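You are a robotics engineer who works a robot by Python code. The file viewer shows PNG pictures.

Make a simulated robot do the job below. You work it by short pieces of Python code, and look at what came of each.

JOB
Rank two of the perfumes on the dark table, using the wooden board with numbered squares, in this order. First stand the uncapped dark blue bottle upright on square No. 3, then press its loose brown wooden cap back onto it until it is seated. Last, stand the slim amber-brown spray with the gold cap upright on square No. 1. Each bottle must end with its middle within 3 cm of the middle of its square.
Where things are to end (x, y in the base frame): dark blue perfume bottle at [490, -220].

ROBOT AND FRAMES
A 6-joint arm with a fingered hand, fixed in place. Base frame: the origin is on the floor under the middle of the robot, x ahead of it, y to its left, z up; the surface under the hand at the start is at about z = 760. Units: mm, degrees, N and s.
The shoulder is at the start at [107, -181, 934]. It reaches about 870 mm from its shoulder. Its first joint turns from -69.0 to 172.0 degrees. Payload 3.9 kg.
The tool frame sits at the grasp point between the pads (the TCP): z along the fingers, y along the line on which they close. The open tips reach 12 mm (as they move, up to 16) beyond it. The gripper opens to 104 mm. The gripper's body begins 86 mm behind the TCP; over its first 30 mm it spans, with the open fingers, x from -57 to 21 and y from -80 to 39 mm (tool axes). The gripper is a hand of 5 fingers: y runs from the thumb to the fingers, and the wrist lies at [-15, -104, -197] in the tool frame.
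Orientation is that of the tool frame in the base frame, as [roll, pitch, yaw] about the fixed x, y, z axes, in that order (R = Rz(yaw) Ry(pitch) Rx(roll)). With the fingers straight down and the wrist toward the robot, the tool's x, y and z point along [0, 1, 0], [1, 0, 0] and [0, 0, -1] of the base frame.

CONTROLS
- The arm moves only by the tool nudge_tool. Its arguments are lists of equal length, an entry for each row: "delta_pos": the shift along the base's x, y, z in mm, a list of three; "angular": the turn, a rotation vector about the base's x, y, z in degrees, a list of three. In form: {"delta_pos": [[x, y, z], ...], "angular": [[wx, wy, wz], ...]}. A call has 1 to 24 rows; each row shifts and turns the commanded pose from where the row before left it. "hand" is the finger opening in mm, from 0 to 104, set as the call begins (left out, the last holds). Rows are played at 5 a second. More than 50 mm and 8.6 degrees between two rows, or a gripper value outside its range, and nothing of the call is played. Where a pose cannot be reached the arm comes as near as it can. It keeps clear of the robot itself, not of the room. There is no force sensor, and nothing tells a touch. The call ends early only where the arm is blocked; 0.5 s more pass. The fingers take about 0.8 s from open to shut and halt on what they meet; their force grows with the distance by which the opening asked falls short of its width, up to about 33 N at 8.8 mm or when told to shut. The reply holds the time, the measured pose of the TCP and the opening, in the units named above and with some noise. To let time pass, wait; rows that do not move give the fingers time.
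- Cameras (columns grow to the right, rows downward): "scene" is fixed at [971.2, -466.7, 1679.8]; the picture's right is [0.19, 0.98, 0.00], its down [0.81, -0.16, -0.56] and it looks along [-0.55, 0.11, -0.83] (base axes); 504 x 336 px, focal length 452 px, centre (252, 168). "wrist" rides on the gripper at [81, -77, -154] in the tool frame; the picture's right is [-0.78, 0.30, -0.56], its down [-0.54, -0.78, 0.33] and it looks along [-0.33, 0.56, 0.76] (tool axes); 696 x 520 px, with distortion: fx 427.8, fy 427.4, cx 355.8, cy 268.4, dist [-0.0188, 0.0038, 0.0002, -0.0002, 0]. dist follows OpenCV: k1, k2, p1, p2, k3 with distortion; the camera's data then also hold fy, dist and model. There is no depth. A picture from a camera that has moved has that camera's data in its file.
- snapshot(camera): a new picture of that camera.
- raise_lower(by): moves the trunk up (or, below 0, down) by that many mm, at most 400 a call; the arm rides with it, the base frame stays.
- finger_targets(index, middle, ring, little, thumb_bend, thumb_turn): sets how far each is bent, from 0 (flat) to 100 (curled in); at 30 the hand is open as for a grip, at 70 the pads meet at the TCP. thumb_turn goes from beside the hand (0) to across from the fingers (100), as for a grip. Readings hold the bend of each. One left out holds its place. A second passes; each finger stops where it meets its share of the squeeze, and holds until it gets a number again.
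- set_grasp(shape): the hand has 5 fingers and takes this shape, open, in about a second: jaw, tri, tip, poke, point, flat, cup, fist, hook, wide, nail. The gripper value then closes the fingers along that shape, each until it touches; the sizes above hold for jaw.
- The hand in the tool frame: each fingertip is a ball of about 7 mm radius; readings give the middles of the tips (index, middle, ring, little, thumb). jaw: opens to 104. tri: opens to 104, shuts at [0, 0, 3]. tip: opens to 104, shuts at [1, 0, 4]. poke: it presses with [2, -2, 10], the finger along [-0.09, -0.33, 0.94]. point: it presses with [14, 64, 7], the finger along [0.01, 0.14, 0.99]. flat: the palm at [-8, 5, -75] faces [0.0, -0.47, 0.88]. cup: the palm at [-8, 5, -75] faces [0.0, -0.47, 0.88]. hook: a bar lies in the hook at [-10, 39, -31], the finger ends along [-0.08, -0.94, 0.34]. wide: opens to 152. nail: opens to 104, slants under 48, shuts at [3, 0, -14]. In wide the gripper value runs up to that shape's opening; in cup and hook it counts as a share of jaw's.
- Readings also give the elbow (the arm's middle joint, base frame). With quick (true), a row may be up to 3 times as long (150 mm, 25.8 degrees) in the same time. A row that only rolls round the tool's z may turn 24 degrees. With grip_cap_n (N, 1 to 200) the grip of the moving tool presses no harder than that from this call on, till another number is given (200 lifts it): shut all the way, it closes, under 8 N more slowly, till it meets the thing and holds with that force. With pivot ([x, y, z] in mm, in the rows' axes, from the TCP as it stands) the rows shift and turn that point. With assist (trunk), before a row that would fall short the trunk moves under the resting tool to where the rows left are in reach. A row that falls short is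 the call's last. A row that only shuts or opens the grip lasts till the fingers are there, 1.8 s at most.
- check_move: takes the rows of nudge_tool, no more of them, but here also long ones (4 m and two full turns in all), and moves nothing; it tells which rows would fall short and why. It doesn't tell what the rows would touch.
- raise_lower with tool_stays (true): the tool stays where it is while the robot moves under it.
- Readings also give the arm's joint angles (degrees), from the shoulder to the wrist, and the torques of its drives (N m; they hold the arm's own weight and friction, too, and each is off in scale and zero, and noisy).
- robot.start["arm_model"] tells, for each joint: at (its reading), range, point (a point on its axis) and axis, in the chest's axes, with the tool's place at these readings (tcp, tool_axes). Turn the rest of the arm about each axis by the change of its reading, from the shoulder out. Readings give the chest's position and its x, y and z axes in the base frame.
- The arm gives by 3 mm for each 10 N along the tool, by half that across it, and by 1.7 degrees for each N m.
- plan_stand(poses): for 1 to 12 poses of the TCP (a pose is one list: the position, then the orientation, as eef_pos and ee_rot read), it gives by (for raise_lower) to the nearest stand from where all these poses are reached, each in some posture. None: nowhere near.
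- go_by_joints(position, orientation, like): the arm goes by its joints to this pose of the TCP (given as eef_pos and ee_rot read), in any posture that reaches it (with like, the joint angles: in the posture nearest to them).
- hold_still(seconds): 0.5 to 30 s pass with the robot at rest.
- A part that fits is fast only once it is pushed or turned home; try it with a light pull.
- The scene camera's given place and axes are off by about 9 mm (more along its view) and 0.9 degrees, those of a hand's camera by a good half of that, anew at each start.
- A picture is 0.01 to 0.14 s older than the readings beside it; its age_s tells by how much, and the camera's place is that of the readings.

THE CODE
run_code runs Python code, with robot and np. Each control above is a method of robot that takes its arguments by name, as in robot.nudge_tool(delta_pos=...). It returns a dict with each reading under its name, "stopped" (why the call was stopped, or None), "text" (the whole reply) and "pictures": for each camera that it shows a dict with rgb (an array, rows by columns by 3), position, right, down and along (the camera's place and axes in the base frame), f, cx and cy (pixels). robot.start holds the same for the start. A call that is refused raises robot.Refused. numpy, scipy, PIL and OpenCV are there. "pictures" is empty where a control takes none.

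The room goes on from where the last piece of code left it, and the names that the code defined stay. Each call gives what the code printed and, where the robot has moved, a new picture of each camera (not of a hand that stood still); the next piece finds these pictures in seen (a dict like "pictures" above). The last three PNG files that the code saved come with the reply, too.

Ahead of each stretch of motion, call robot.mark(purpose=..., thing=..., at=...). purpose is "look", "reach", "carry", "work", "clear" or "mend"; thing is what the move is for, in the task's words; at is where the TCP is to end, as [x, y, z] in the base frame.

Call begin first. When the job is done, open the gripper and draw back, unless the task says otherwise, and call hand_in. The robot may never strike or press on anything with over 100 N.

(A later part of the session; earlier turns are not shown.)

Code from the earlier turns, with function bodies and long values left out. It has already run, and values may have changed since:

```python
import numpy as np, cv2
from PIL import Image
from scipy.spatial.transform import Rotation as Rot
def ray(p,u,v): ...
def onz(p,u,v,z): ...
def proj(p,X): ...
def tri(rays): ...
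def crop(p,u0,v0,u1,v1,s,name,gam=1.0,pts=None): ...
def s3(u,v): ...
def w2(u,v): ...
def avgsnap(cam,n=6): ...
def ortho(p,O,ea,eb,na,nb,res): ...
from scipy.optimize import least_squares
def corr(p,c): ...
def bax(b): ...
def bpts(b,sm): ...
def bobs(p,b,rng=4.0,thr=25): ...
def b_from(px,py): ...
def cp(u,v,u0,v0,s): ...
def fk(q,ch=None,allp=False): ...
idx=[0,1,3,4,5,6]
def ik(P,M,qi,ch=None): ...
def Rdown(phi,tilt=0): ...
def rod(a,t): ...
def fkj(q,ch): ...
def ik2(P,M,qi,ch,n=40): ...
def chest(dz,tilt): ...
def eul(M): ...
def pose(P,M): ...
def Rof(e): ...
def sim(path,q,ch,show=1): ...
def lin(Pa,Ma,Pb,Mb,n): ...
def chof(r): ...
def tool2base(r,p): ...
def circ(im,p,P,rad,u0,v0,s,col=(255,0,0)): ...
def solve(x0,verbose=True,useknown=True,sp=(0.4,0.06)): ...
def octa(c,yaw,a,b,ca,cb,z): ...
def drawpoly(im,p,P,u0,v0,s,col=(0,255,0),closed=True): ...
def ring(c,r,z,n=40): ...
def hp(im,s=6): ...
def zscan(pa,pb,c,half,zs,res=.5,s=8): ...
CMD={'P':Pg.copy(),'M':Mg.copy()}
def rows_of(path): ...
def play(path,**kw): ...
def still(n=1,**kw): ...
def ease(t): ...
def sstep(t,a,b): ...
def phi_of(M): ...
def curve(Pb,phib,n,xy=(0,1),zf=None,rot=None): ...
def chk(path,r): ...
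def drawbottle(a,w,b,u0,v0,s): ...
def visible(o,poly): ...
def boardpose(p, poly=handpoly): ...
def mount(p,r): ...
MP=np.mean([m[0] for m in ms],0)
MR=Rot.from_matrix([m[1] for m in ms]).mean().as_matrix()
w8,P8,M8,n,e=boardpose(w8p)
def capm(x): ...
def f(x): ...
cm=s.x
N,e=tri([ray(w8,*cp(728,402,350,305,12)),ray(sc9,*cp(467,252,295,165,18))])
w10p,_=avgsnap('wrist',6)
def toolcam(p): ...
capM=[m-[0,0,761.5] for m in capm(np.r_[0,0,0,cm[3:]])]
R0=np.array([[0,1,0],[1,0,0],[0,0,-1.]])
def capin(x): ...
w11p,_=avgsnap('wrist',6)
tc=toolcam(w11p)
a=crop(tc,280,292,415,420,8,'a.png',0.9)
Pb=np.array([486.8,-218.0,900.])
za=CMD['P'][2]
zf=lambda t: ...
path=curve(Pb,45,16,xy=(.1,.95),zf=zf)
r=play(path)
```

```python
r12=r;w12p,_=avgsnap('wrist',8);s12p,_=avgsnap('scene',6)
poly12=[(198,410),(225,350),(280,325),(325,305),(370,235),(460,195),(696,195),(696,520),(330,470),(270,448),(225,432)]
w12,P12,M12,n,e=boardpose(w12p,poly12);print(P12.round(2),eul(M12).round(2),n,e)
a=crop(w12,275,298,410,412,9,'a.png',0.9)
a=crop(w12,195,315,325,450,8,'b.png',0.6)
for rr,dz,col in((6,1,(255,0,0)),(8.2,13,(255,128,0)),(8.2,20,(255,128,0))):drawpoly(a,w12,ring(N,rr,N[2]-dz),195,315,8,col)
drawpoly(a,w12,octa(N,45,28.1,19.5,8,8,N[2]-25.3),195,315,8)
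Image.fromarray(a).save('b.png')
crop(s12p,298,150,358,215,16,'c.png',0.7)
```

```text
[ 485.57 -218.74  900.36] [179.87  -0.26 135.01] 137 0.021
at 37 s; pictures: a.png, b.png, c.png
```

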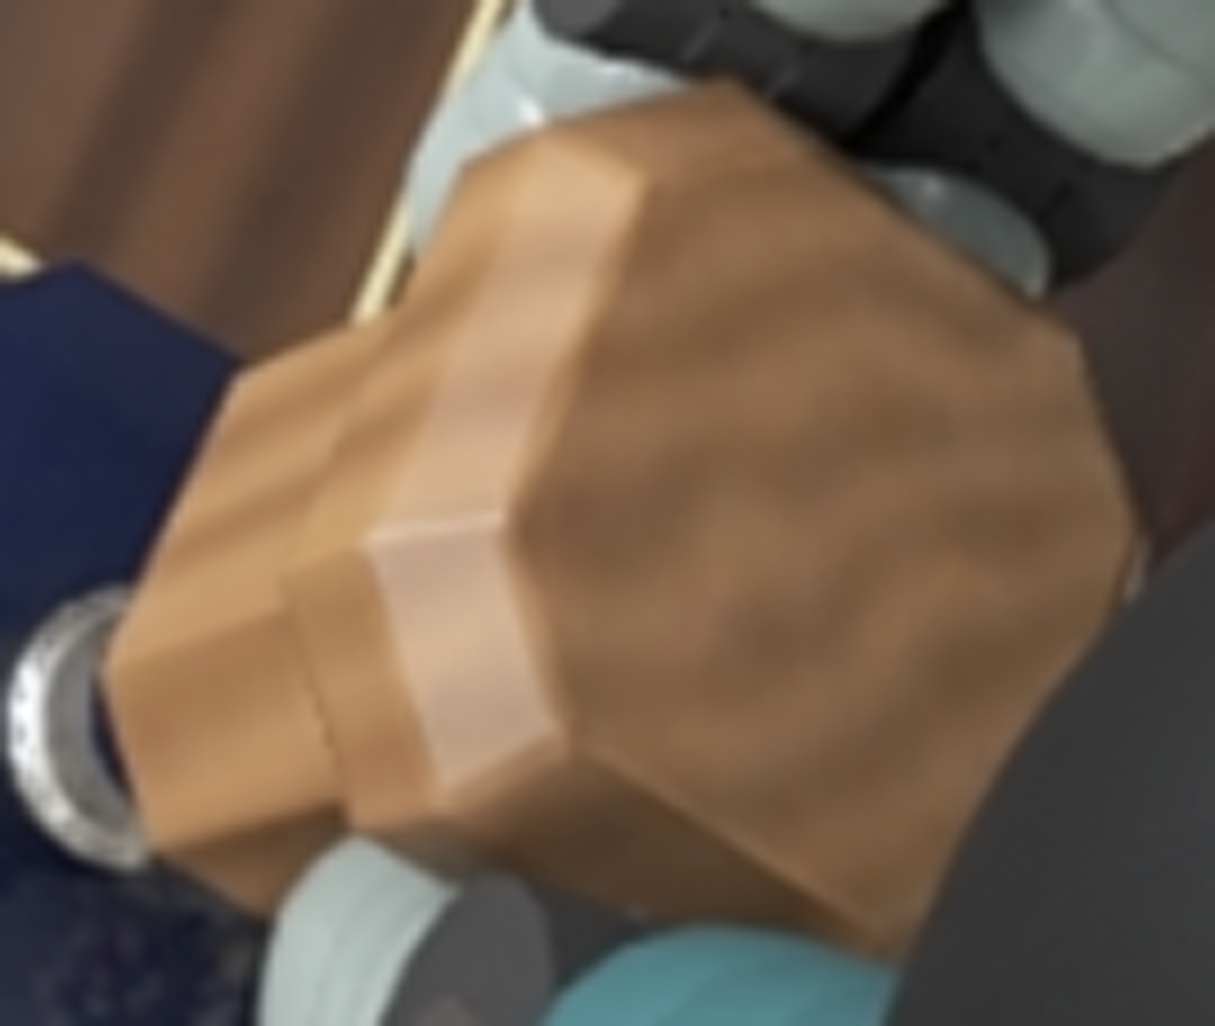

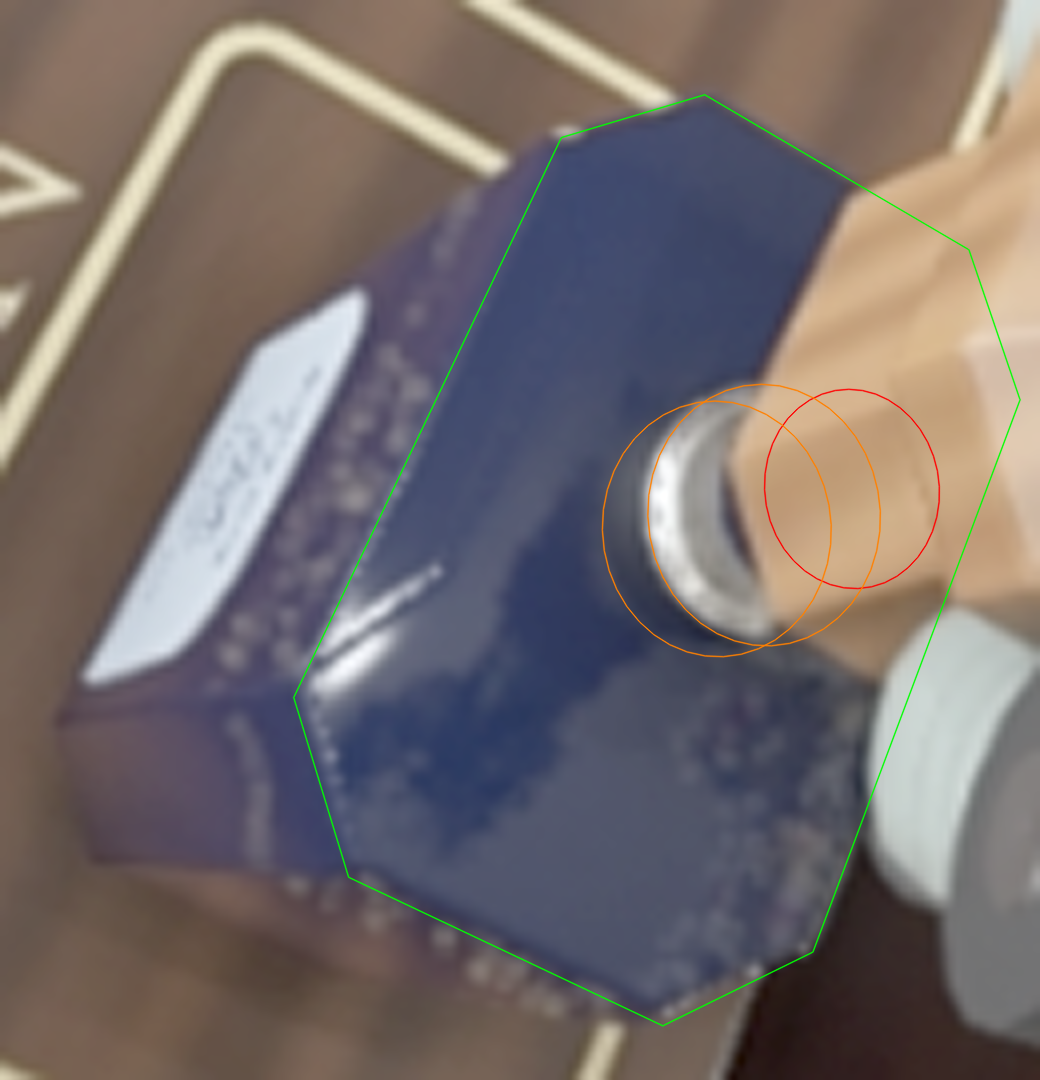

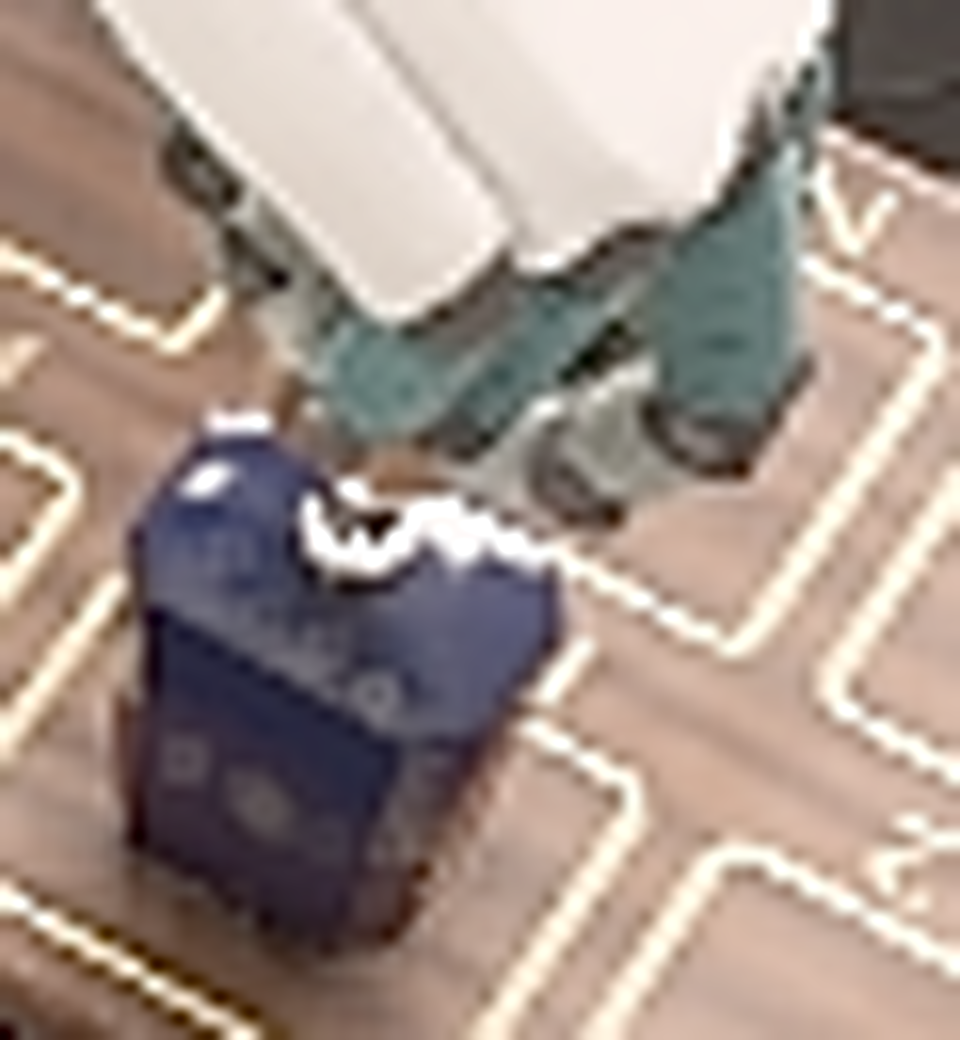

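```python
L10=[{0:(537,185),7:(425,493),6:(478,680),3:(988,470),2:(920,295)},{0:(447,140),1:(610,80),7:(300,513),6:(375,738)},{0:(372,165),7:(230,545),6:(300,765),5:(645,957)},{0:(185,348),7:(75,615),6:(123,768),5:(375,900)}]
L12=[{0:(643,182),7:(505,517),6:(563,735),3:(1138,528),2:(1075,338)},{0:(545,135),1:(728,78),7:(365,540),6:(445,793)},{0:(463,162),7:(282,570),6:(352,828)},{0:(235,378),7:(103,668),6:(155,850)}]
tc=toolcam(w10p)
def capres(x,L,cr):
    m=capin(x);return {(i,k):proj(tc,m[i][k])[0]-cp(*v,*cr) for i in range(4) for k,v in L[i].items()}
s=least_squares(lambda y:np.r_[np.concatenate(list(capres(np.r_[y[:3],0,0,y[3]],L10,(280,292,8)).values())),(y[2]-19)/1.],[0,0,19,0.]);x10=np.r_[s.x[:3],0,0,s.x[3]];print('on table',x10.round(2),s.fun.round(1))
bias=capres(x10,L10,(280,292,8))
def fitcap(L,cr,x0,sz=.7):
    def f(x):
        d=capres(x,L,cr);return np.r_[np.concatenate([d[k]-bias.get(k,0) for k in d])/.5,(x[2]-x10[2])/sz]
    s=least_squares(f,x0);print('cap in hand',s.x.round(2),'sd',np.sqrt(np.diag(np.linalg.inv(s.jac.T@s.jac))).round(2),'rms',(s.fun[:-1]*.5).std().round(2));return s.x
x12=fitcap(L12,(275,298,9),x10);_=fitcap(L12,(275,298,9),x10,10)
Cb=P12+M12@x12[:3];Rc=M12@Rot.from_rotvec(np.radians(x12[3:])).as_matrix()@R0
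print('cap bottom',Cb.round(2),'axis',Rc[:,2].round(3),'yaw',np.degrees(np.arctan2(Rc[1,0],Rc[0,0])).round(1),'nozzle',N.round(2))
a=crop(w12,275,298,410,412,9,'a.png',0.9)
for m in capin(x12):drawpoly(a,tc,m,275,298,9)
Image.fromarray(a).save('a.png')
```

```text
on table [-0.62  0.11 18.7   0.    0.   -0.21] [-0.2 -0.  -0.4  0.4  1.   0.3 -0.8 -0.3  0.1  1.3  0.  -1.   0.6  0.2  0.   0.2  0.5  1.   0.1  0.3 -0.5 -0.6  0.2 -0.2  0.2 -0.8 -0.2 -0.  -0.3 -0.3  0.1
 -0.2 -0.7 -0.4 -0.3]
cap in hand [-0.51 -2.72 19.12  1.63  0.29  2.85] sd [0.22 0.22 0.39 0.23 0.24 0.21] rms 0.34
cap in hand [-0.59 -2.64 19.3   1.62  0.31  2.84] sd [0.24 0.25 0.47 0.23 0.24 0.21] rms 0.34
cap bottom [ 483.98 -220.93  881.23] axis [0.026 0.011 1.   ] yaw 42.2 nozzle [ 483.58 -220.39  865.65]
at 37 s; pictures: a.png
```

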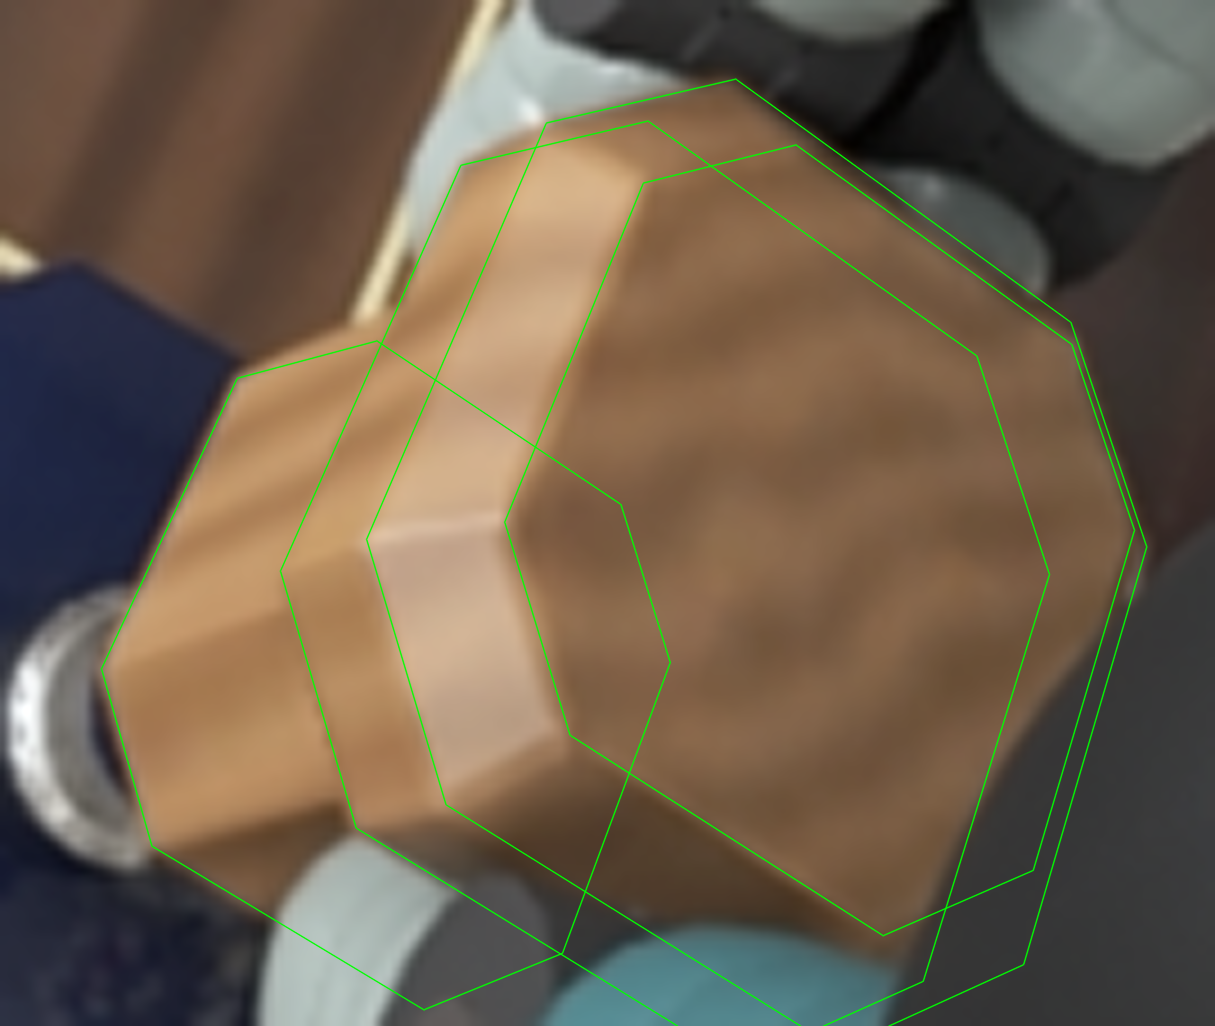

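```python
robot.mark(purpose="work",thing="brown wooden cap",at=[486,-218,862])
Rgoal=Rot.from_euler('z',45,degrees=True).as_matrix();dR=Rot.from_matrix(Rgoal@Rc.T).as_rotvec();print(np.degrees(dR).round(2))
Pc,Mc=CMD['P'].copy(),CMD['M'].copy();lever=Mc@x12[:3];d=np.r_[N[:2]-Cb[:2],855-Cb[2]]
path=[]
for t in np.linspace(0,1,8)[1:]:
    g=sstep(t,0,.45);Rr=Rot.from_rotvec(dR*g).as_matrix()
    path.append((Pc+lever+np.r_[d[:2]*g,d[2]*ease(t)]-Rr@lever,Rr@Mc))
r=play(path);print(r['fingertips'],r['joint torques']);r13=r
w13p,_=avgsnap('wrist',6)
poly13=[(215,410),(235,350),(280,310),(325,300),(370,235),(460,195),(696,195),(696,520),(330,470),(290,452),(235,432)]
w13,P13,M13,n,e=boardpose(w13p,poly13);print(P13.round(2),eul(M13).round(2),n,e)
a=crop(w13,215,295,410,455,6,'a.png',0.7)
for m in capin(x12):drawpoly(a,tc,m,215,295,6)
for rr,dz,col in((8.2,13,(255,128,0)),(8.2,20,(255,128,0))):drawpoly(a,w13,ring(N,rr,N[2]-dz),215,295,6,col)
drawpoly(a,w13,octa(N,45,28.1,19.5,8,8,N[2]-25.3),215,295,6,(255,0,0))
Image.fromarray(a).save('a.png')
print('cap bottom',(P13+M13@x12[:3]).round(2))
```

```text
[ 0.68 -1.45  2.84]
t 38.7 stopped None pos [484.9, -217.6, 875.1] err [-0.9  0.   1.3] [-0.   -0.02 -0.13] gap 18.2 q [20.9, 17.3, 0.0, 114.6, 44.3, -97.8, -28.8] elbow [146.3, -284.0, 915.1]
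[[8.2, 15.9, 3.5], [-9.8, 16.1, 4.2], [-24.3, -3.3, -66.3], [-36.9, -5.5, -70.0], [-0.2, -21.2, 3.2]] [8.88, 4.38, -0.12, 5.98, -0.36, 0.7, -0.02]
[ 485.05 -217.48  875.83] [178.41   0.56 137.55] 128 0.025
cap bottom [ 484.09 -219.57  856.65]
at 39 s; pictures: scene, wrist, a.png
```

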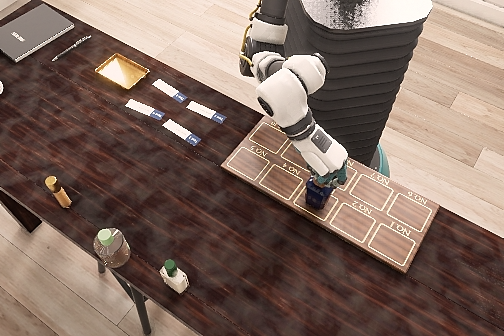

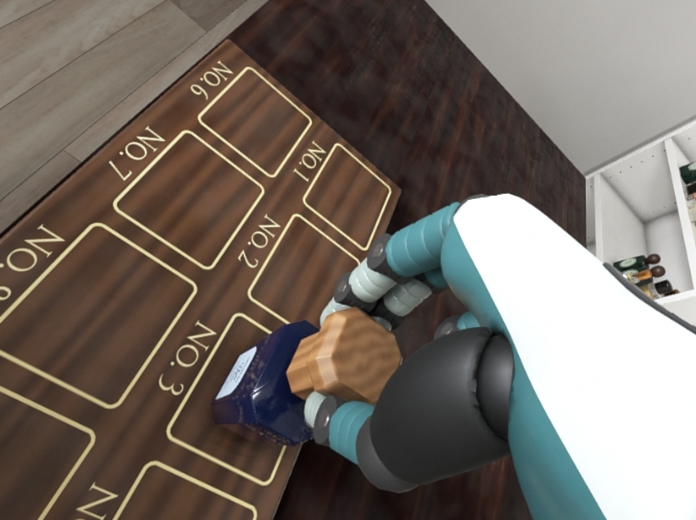

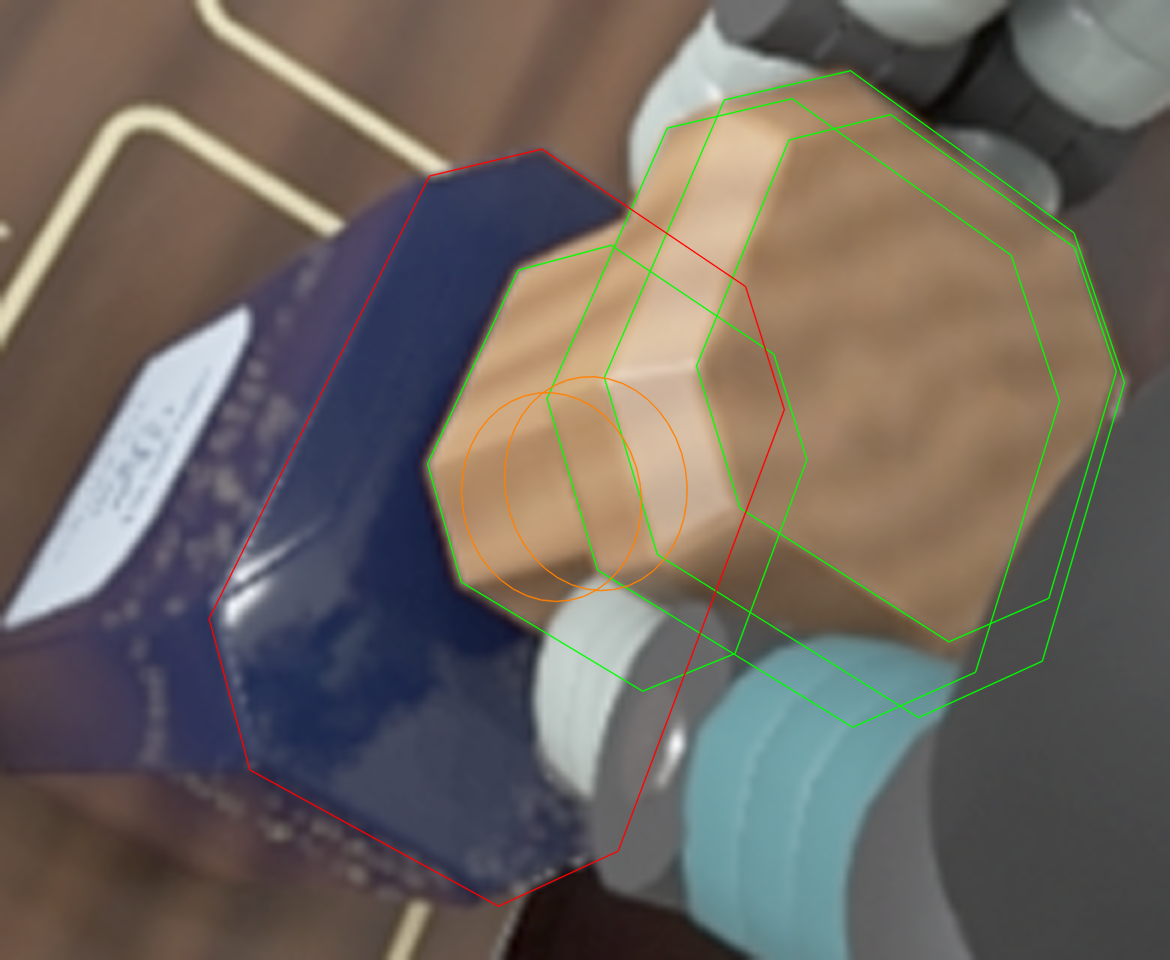

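```python
def look(name='a.png'):
    p,_=avgsnap('wrist',6)
    poly=[(220,410),(240,345),(285,300),(325,295),(370,235),(460,195),(696,195),(696,520),(330,470),(300,452),(240,432)]
    q,P,M,n,e=boardpose(p,poly);print('tool',P.round(2),eul(M).round(2),n,e,'cap bottom if unslipped',(P+M@x12[:3]).round(2))
    a=crop(q,215,290,410,455,6,name,0.7)
    for m in capin(x12):drawpoly(a,tc,m,215,290,6)
    drawpoly(a,q,octa(N,45,28.1,19.5,8,8,N[2]-25.3),215,290,6,(255,0,0))
    Image.fromarray(a).save(name);return p,q,P,M
Pc,Mc=CMD['P'].copy(),CMD['M'].copy()
path=[(Pc+np.array([-.3*sstep(t,0,.3),-.6*sstep(t,0,.3),-14*ease(t)]),Mc) for t in np.linspace(0,1,8)[1:]]
r=play(path);print(r['fingertips'],r['joint torques']);r14=r
w14p,w14,P14,M14=look()
```

```text
t 40.3 stopped None pos [484.5, -217.8, 861.8] err [-1.   0.4  2. ] [-0.07 -0.09 -0.13] gap 18.2 q [19.5, 17.0, 0.0, 113.5, 43.7, -95.9, -30.2] elbow [143.2, -278.9, 911.5]
[[8.2, 15.9, 3.5], [-9.8, 16.1, 4.2], [-24.3, -3.3, -66.3], [-36.9, -5.5, -70.0], [-1.6, -21.2, 2.4]] [7.56, 4.54, -0.05, 6.08, -0.32, 0.3, 0.02]
tool [ 484.39 -218.08  861.75] [178.42   0.57 137.53] 127 0.021 cap bottom if unslipped [ 483.43 -220.17  842.57]
at 40 s; pictures: scene, wrist, a.png
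```

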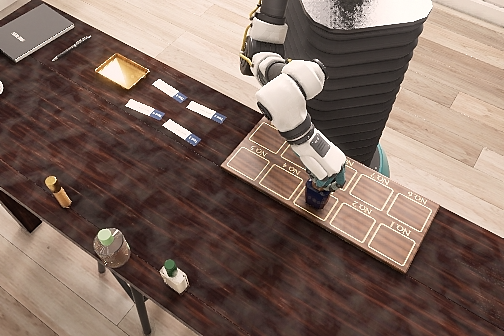

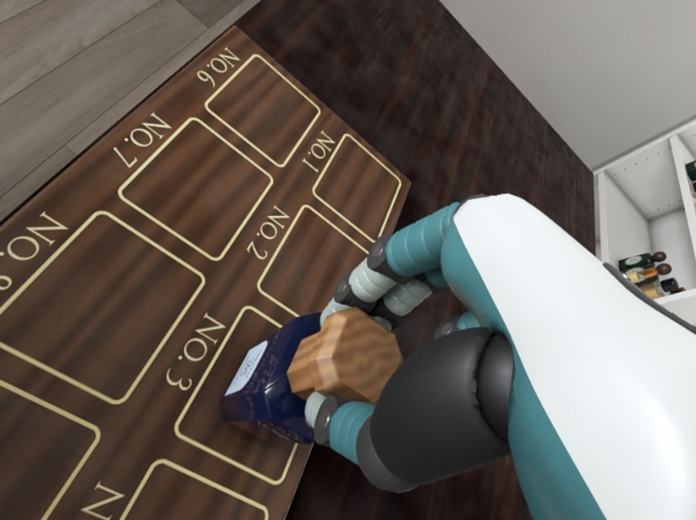

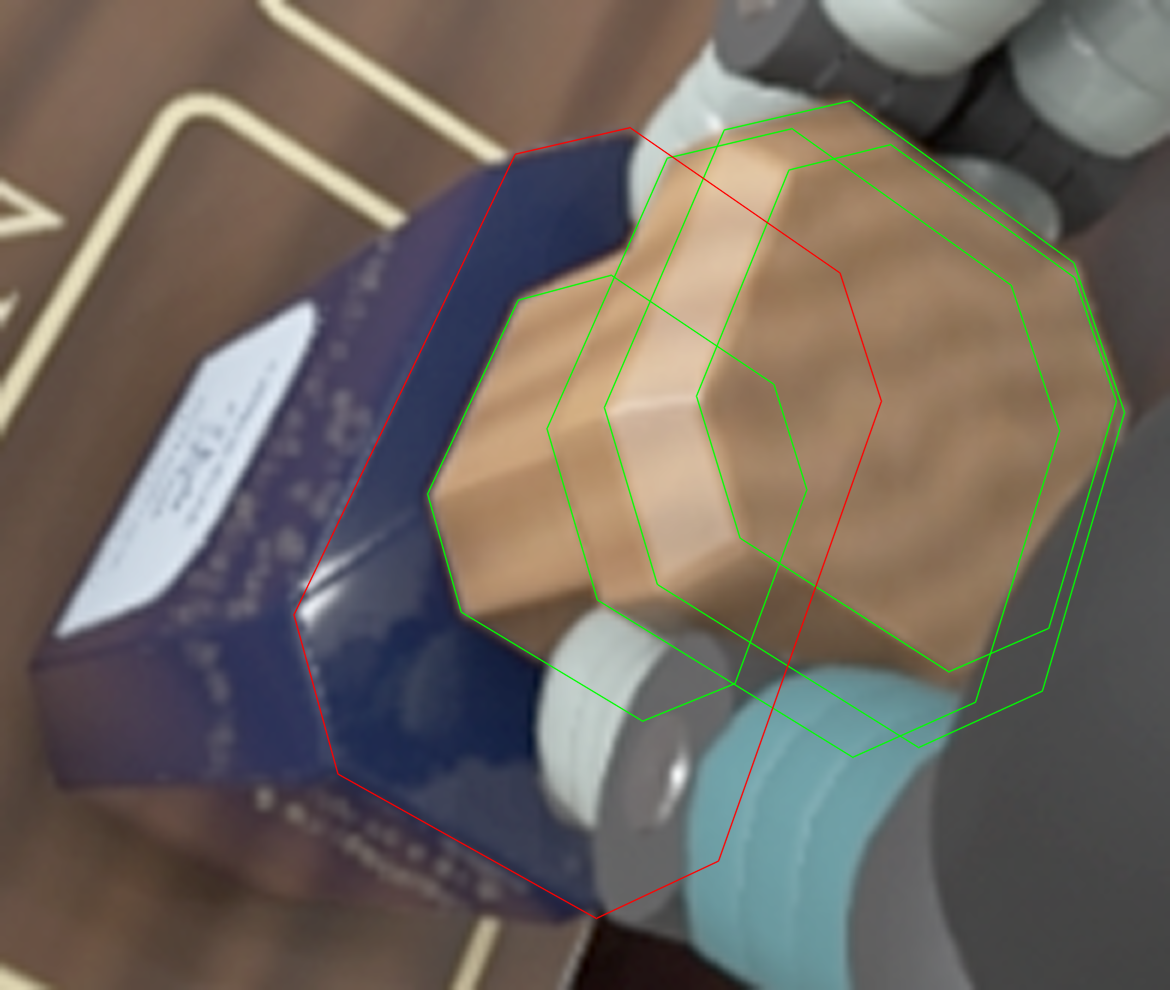

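```python
Pc,Mc=CMD['P'].copy(),CMD['M'].copy()
path=[(Pc+np.array([0,0,-7*ease(t)]),Mc) for t in np.linspace(0,1,5)[1:]]
r=play(path);print(r['fingertips'],r['joint torques']);r15=r
w15p,w15,P15,M15=look()
def force(r,ref):
    P,M,J,pts=fkj(np.array(r['joint angles']),chof(r));dt=(np.array(r['joint torques'])-ref)[idx]
    return J[2]/1000,dt
print(force(r,np.array(r13['joint torques'])))
```

```text
t 41.3 stopped None pos [485.4, -218.4, 860.9] err [-0.1 -0.2  8.1] [-0.05 -0.51 -0.23] gap 18.2 q [19.3, 17.1, 0.0, 113.3, 43.7, -95.3, -30.6] elbow [138.8, -277.4, 911.0]
[[8.2, 15.9, 3.5], [-9.8, 16.1, 4.2], [-24.3, -3.3, -66.3], [-36.9, -5.5, -70.0], [-1.6, -21.2, 2.4]] [4.44, 4.07, -0.16, 1.78, -0.55, -0.81, -0.19]
tool [ 484.46 -218.02  860.8 ] [178.12   0.91 137.52] 126 0.022 cap bottom if unslipped [ 483.65 -220.11  841.61]
(array([0.45973214, 0.03443676, 0.32291993, 0.01655626, 0.09114933, 0.00865516]), array([-4.44, -0.31, -4.2 , -0.19, -1.51, -0.17]))
at 41 s; pictures: scene, wrist, a.png
```

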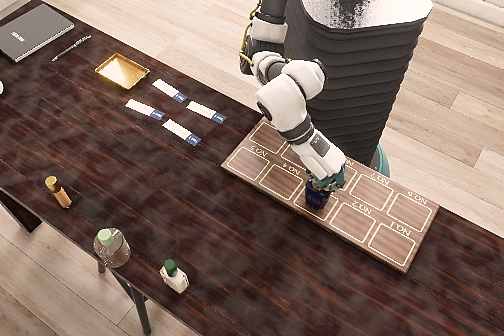

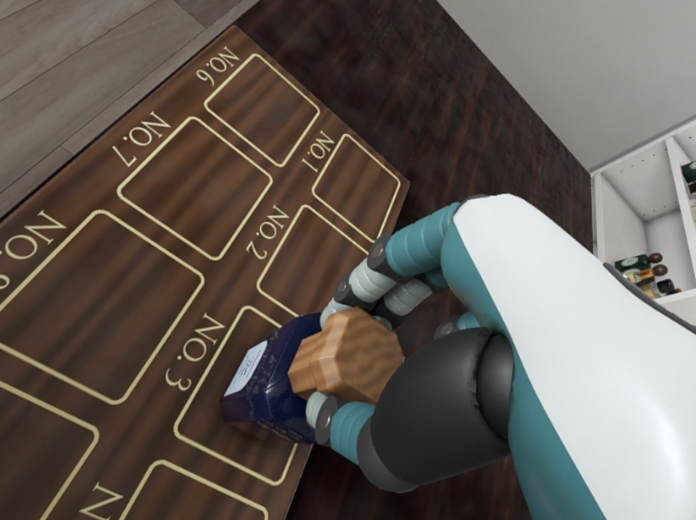

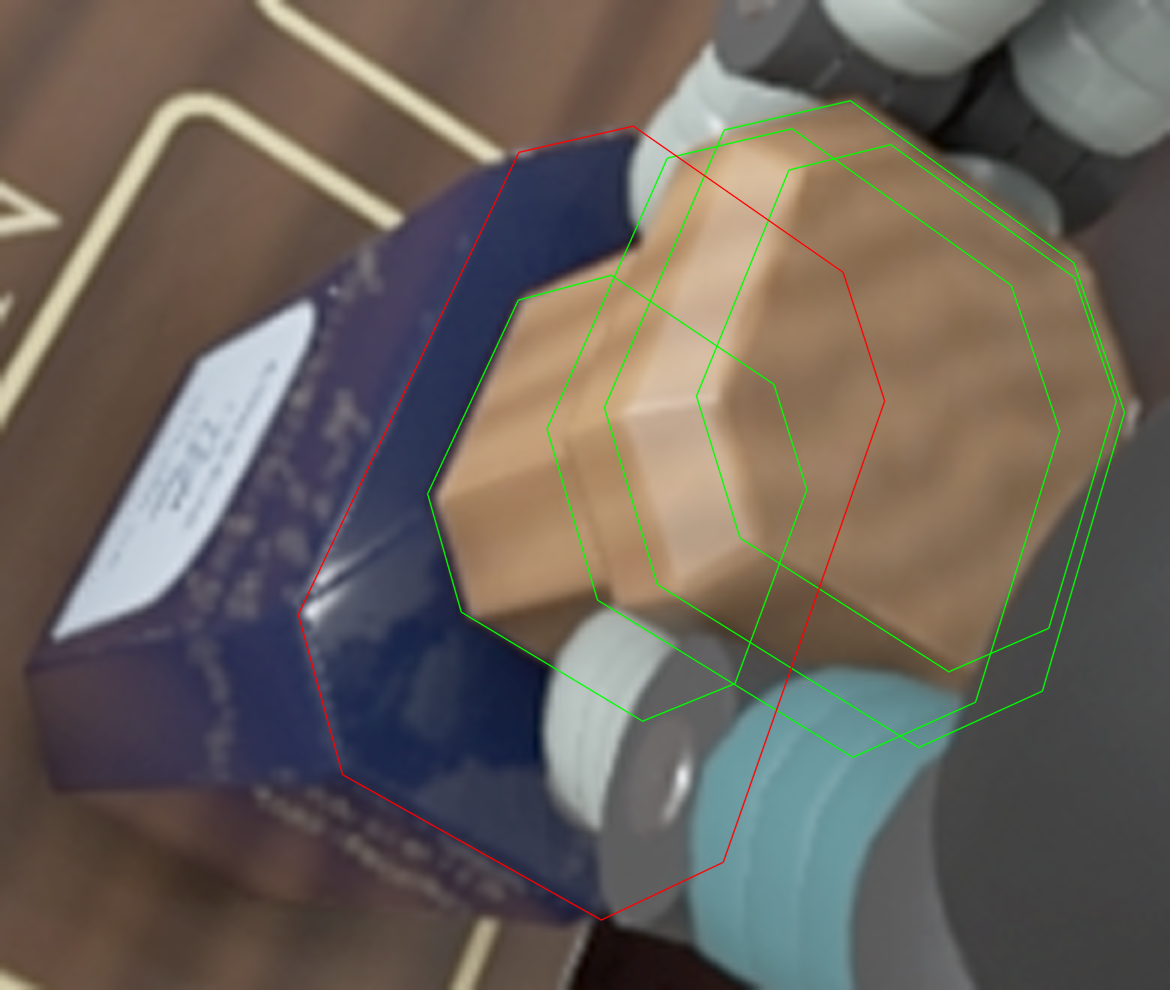

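```python
Pc,Mc=CMD['P'].copy(),CMD['M'].copy()
path=[(Pc+np.array([0,0,-6*ease(t)]),Mc) for t in np.linspace(0,1,5)[1:]]
r=play(path,grip_cap_n=32);print(r['fingertips'],r['joint torques']);r16=r
w16p,w16,P16,M16=look()
print(force(r,np.array(r13['joint torques'])))
crop(w16,275,298,410,412,9,'b.png',0.9)
```

```text
t 42.2 stopped None pos [484.9, -217.9, 858.9] err [-0.6  0.3 12.1] [-0.18 -0.66 -0.13] gap 17.8 q [19.4, 16.9, 0.0, 112.9, 43.5, -95.0, -31.2] elbow [141.7, -276.0, 910.9]
[[9.6, 15.3, 2.2], [-4.0, 15.8, 4.3], [-24.3, -3.3, -66.3], [-36.9, -5.5, -70.0], [-1.9, -22.9, 2.9]] [1.71, 3.58, -0.08, -0.87, -0.57, -1.06, -0.33]
tool [ 484.96 -217.62  859.84] [178.02   1.13 137.67] 126 0.023 cap bottom if unslipped [ 484.23 -219.74  840.66]
(array([0.46193189, 0.03439933, 0.32455144, 0.01673818, 0.09157618, 0.00849448]), array([-7.17, -0.8 , -6.85, -0.21, -1.76, -0.31]))
at 42 s; pictures: scene, wrist, a.png, b.png
```

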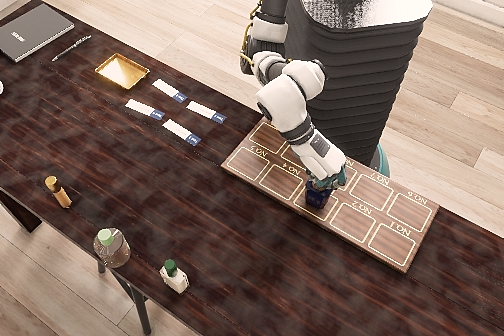

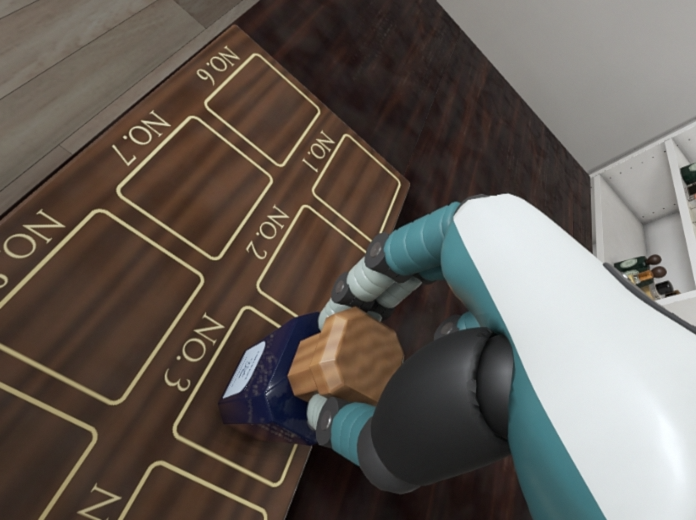

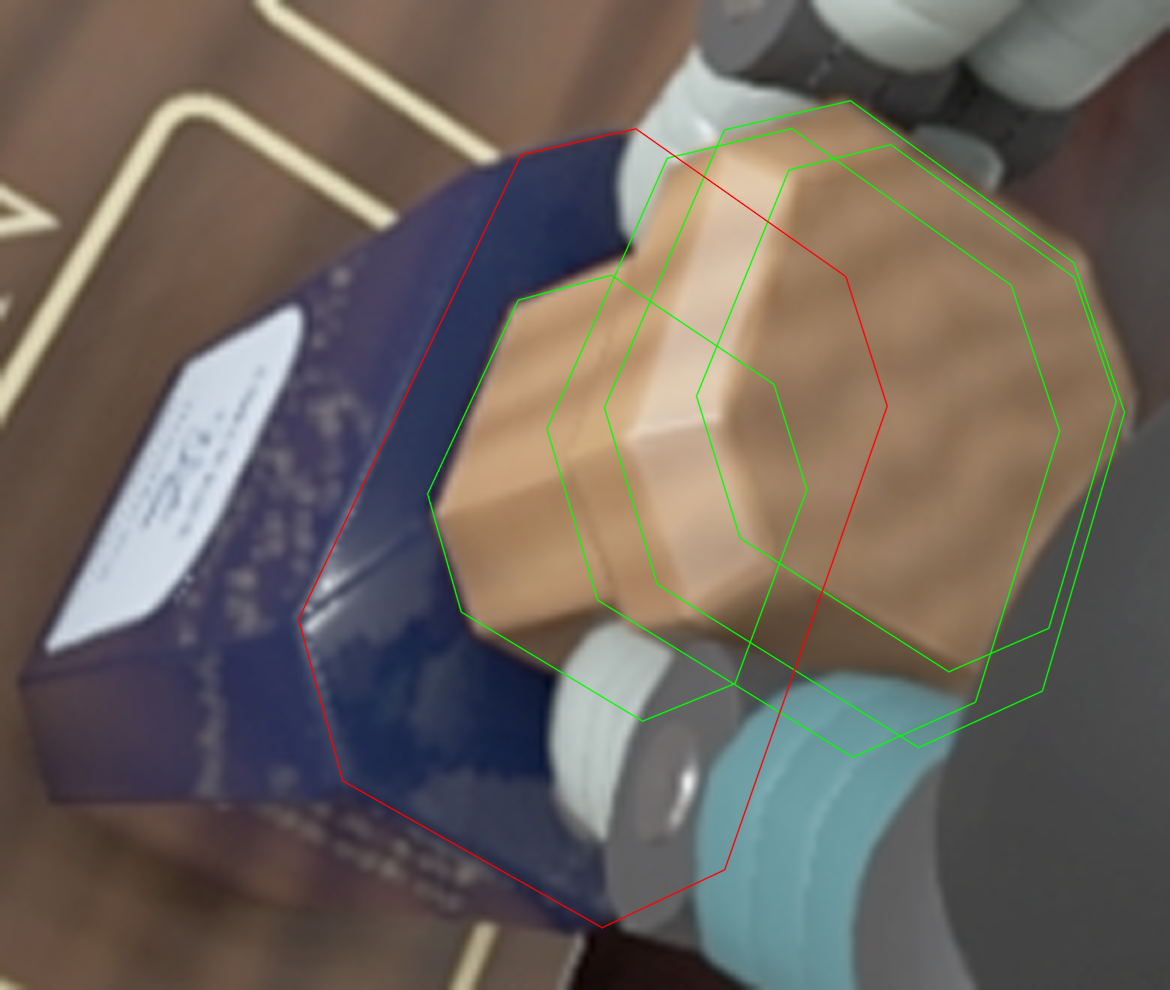

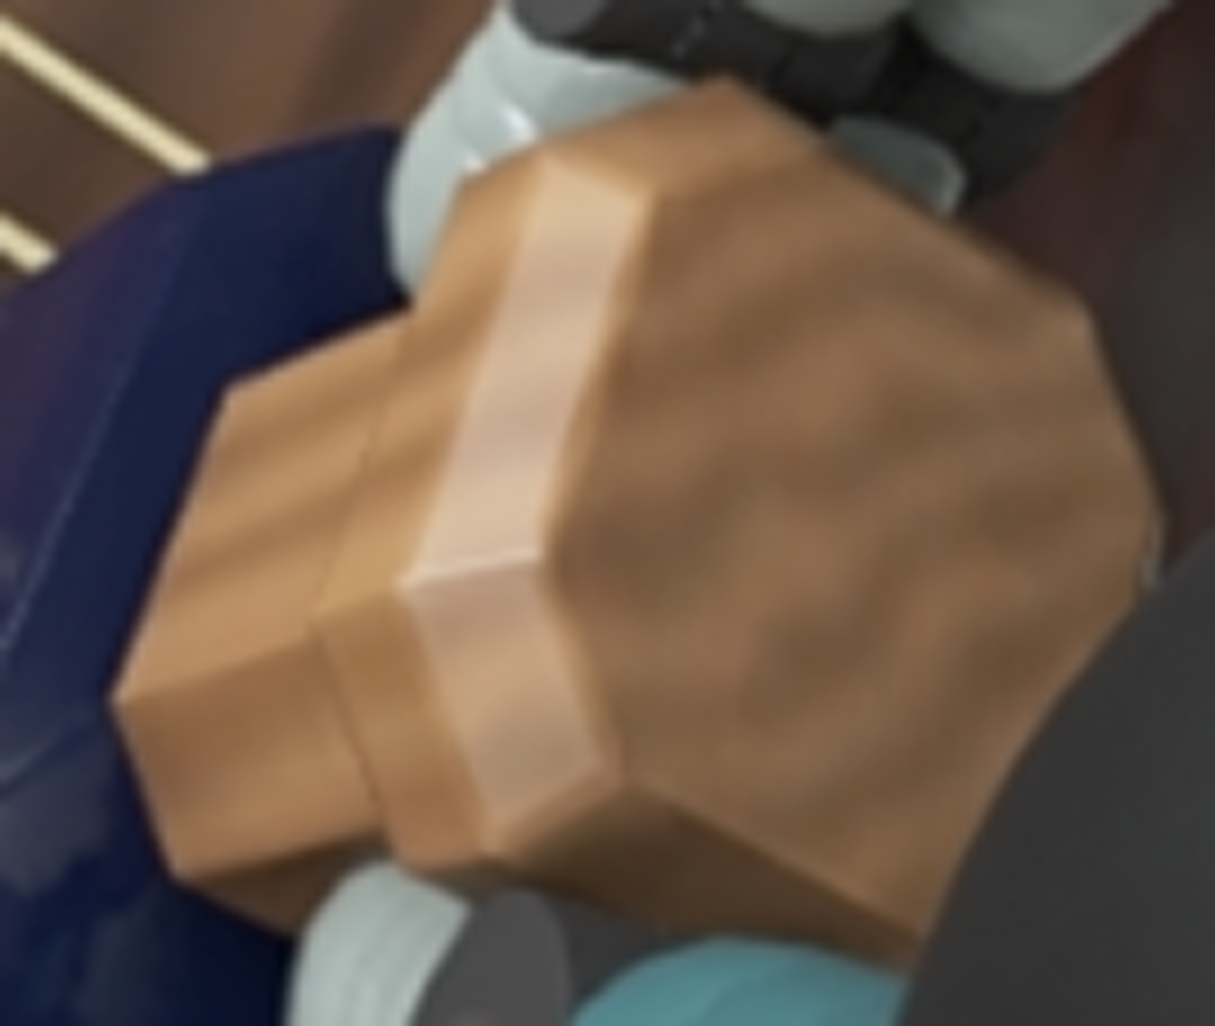

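```python
L16=[{0:(652,195),7:(543,553),6:(615,768),3:(1160,515),2:(1085,310)},{0:(550,150),1:(722,75),7:(403,583),6:(493,848)},{0:(458,183),7:(312,612),6:(400,865)},{0:(230,388),7:(110,700),6:(178,882)}]
x16=fitcap(L16,(275,298,9),x12,3)
Cb=P16+M16@x16[:3];Rc=M16@Rot.from_rotvec(np.radians(x16[3:])).as_matrix()@R0
print('cap bottom',Cb.round(2),'axis',Rc[:,2].round(3),'yaw',np.degrees(np.arctan2(Rc[1,0],Rc[0,0])).round(1),'nozzle',N.round(2))
crop(w8,245,270,425,440,7,'a.png',0.5)
crop(w16,215,300,345,450,8,'b.png',0.5)
s16p,_=avgsnap('scene',6);crop(s16p,298,160,348,215,18,'c.png',0.7)
```

```text
cap in hand [-0.06 -3.52 17.02  2.04  1.5  -1.62] sd [0.24 0.24 0.45 0.22 0.24 0.21] rms 0.42
cap bottom [ 483.28 -220.05  842.72] axis [ 0.005 -0.003  1.   ] yaw 49.3 nozzle [ 483.58 -220.39  865.65]
at 42 s; pictures: a.png, b.png, c.png
```

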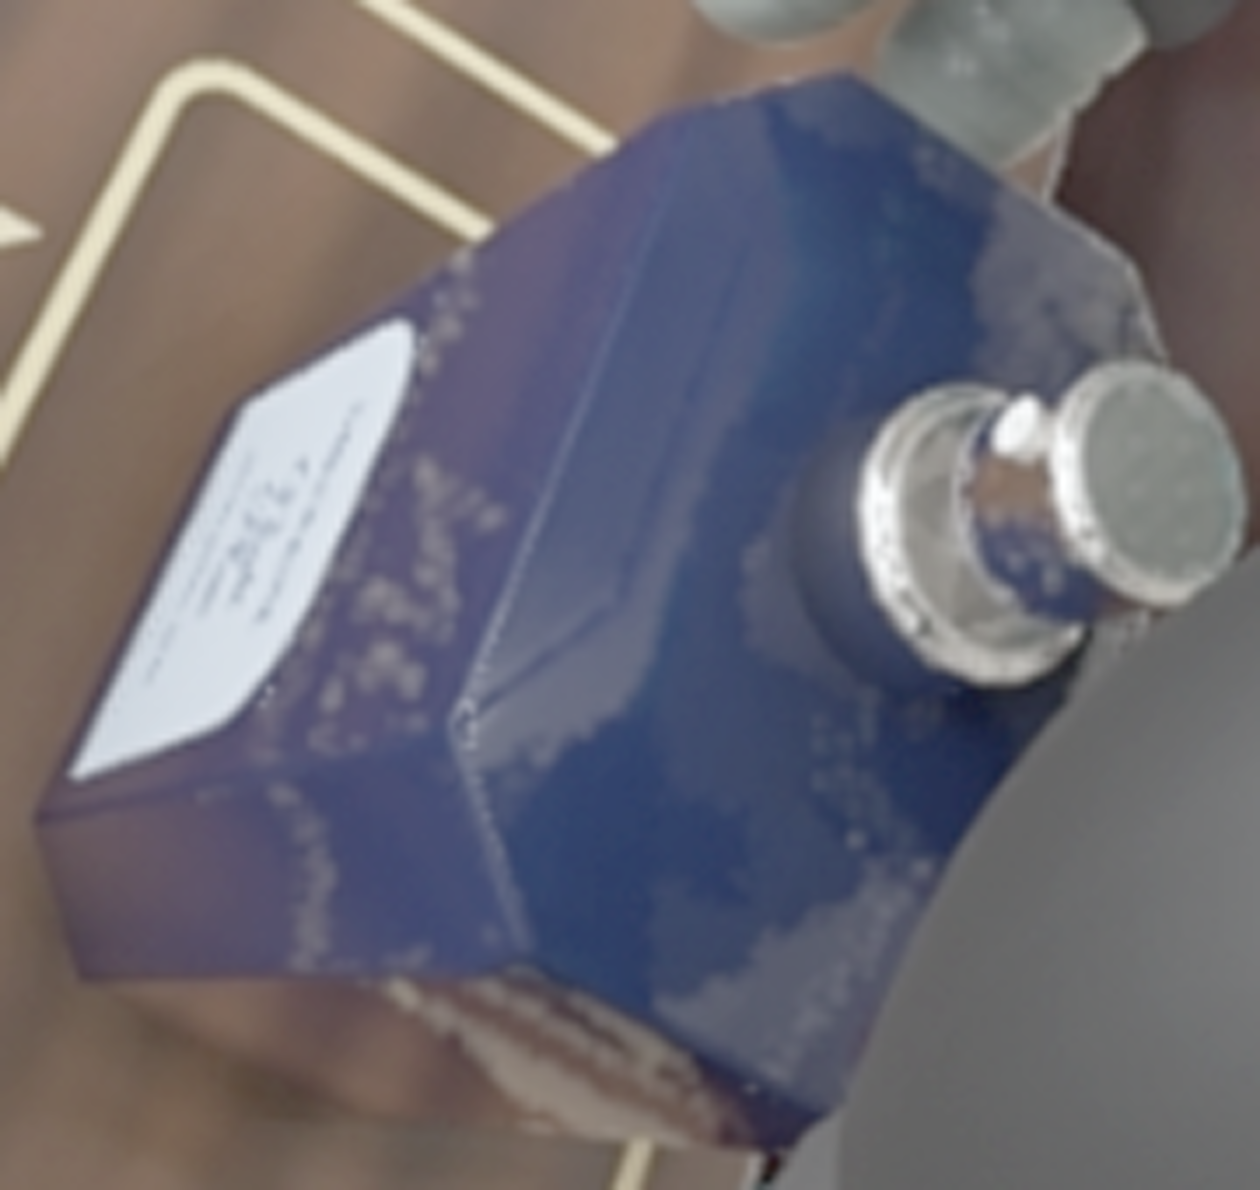

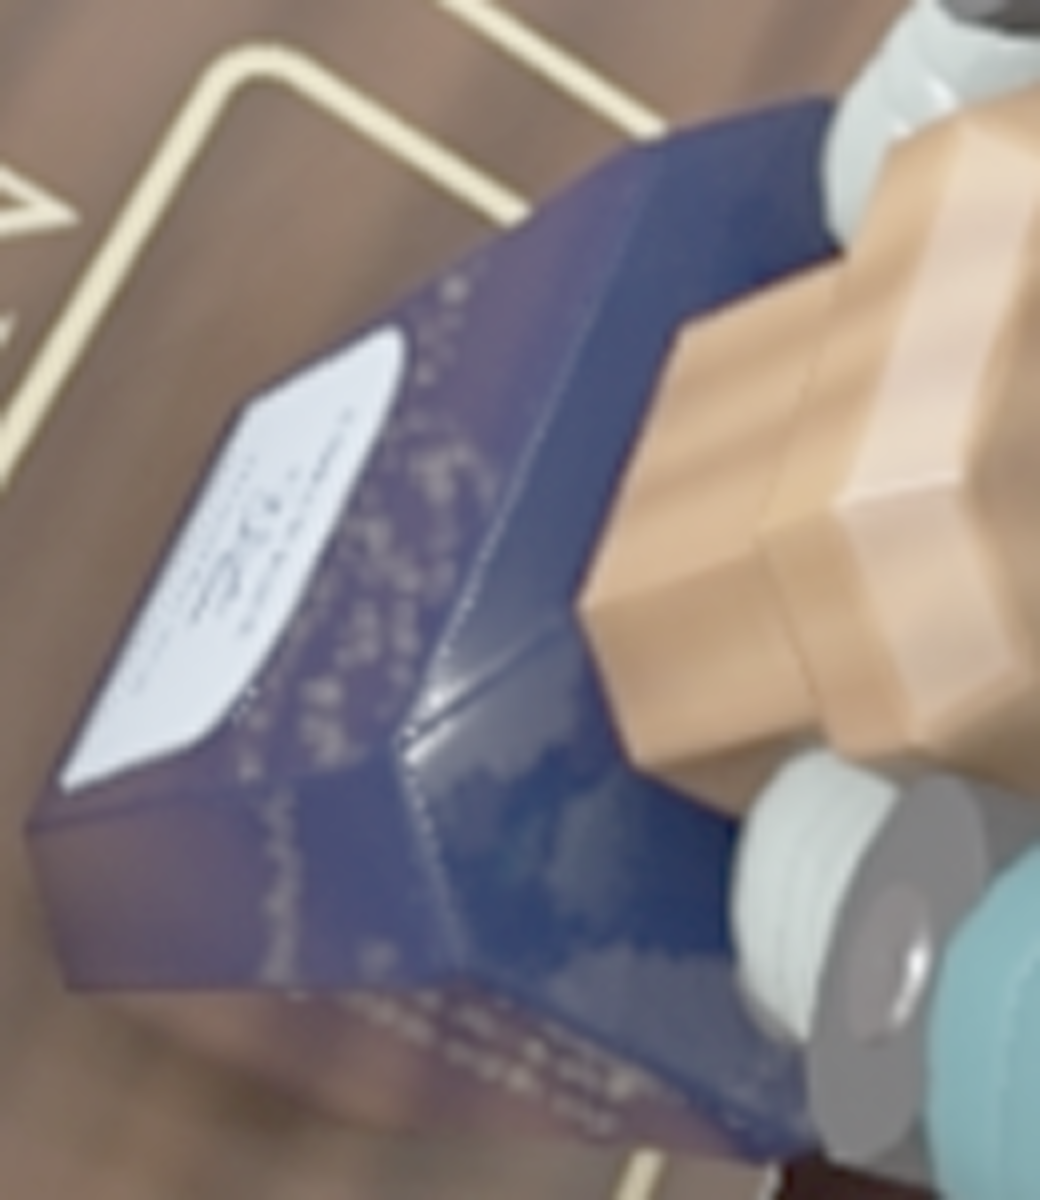

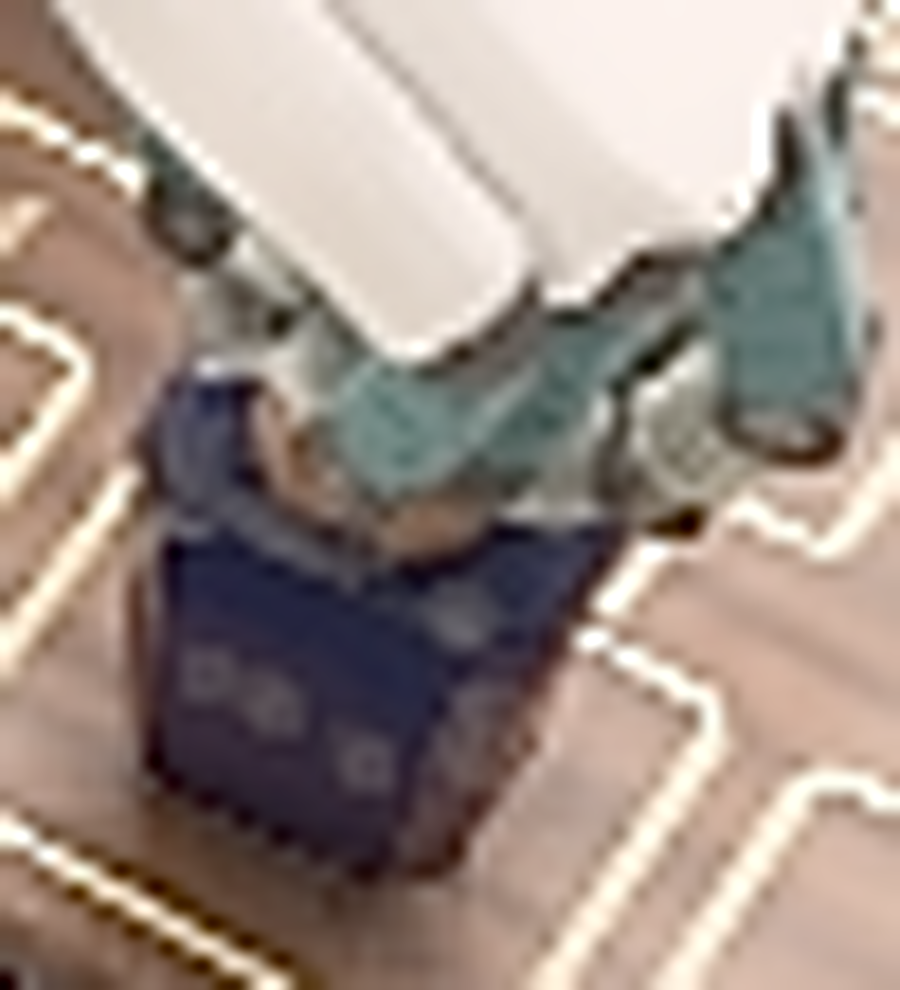

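```python
Pc,Mc=CMD['P'].copy(),CMD['M'].copy();print(Pc)
path=[(Pc+np.array([0,0,16.5*ease(t)]),Mc) for t in np.linspace(0,1,7)[1:]]
r=play(path);print(r['fingertips'],r['joint torques']);r17=r
x12_old=x12;x12=x16
w17p,w17,P17,M17=look()
crop(w17,215,300,345,450,8,'b.png',0.5)
```

```text
[ 485.50614445 -218.22241423  846.824376  ]
t 43.9 stopped None pos [486.3, -217.4, 862.6] err [ 0.8  0.8 -0.7] [ 0.07  0.06 -0.03] gap 17.9 q [19.9, 17.0, 0.0, 113.4, 44.0, -96.3, -30.3] elbow [147.7, -276.8, 909.1]
[[8.7, 16.0, 4.2], [-10.0, 15.5, 3.9], [-24.3, -3.3, -66.3], [-37.0, -5.3, -71.0], [-1.7, -20.5, 2.2]] [9.28, 5.59, -0.11, 7.32, -0.24, 1.01, 0.02]
tool [ 485.46 -217.54  863.63] [178.37   0.48 137.87] 126 0.02 cap bottom if unslipped [ 483.57 -219.92  846.51]
at 44 s; pictures: scene, wrist, a.png, b.png
```

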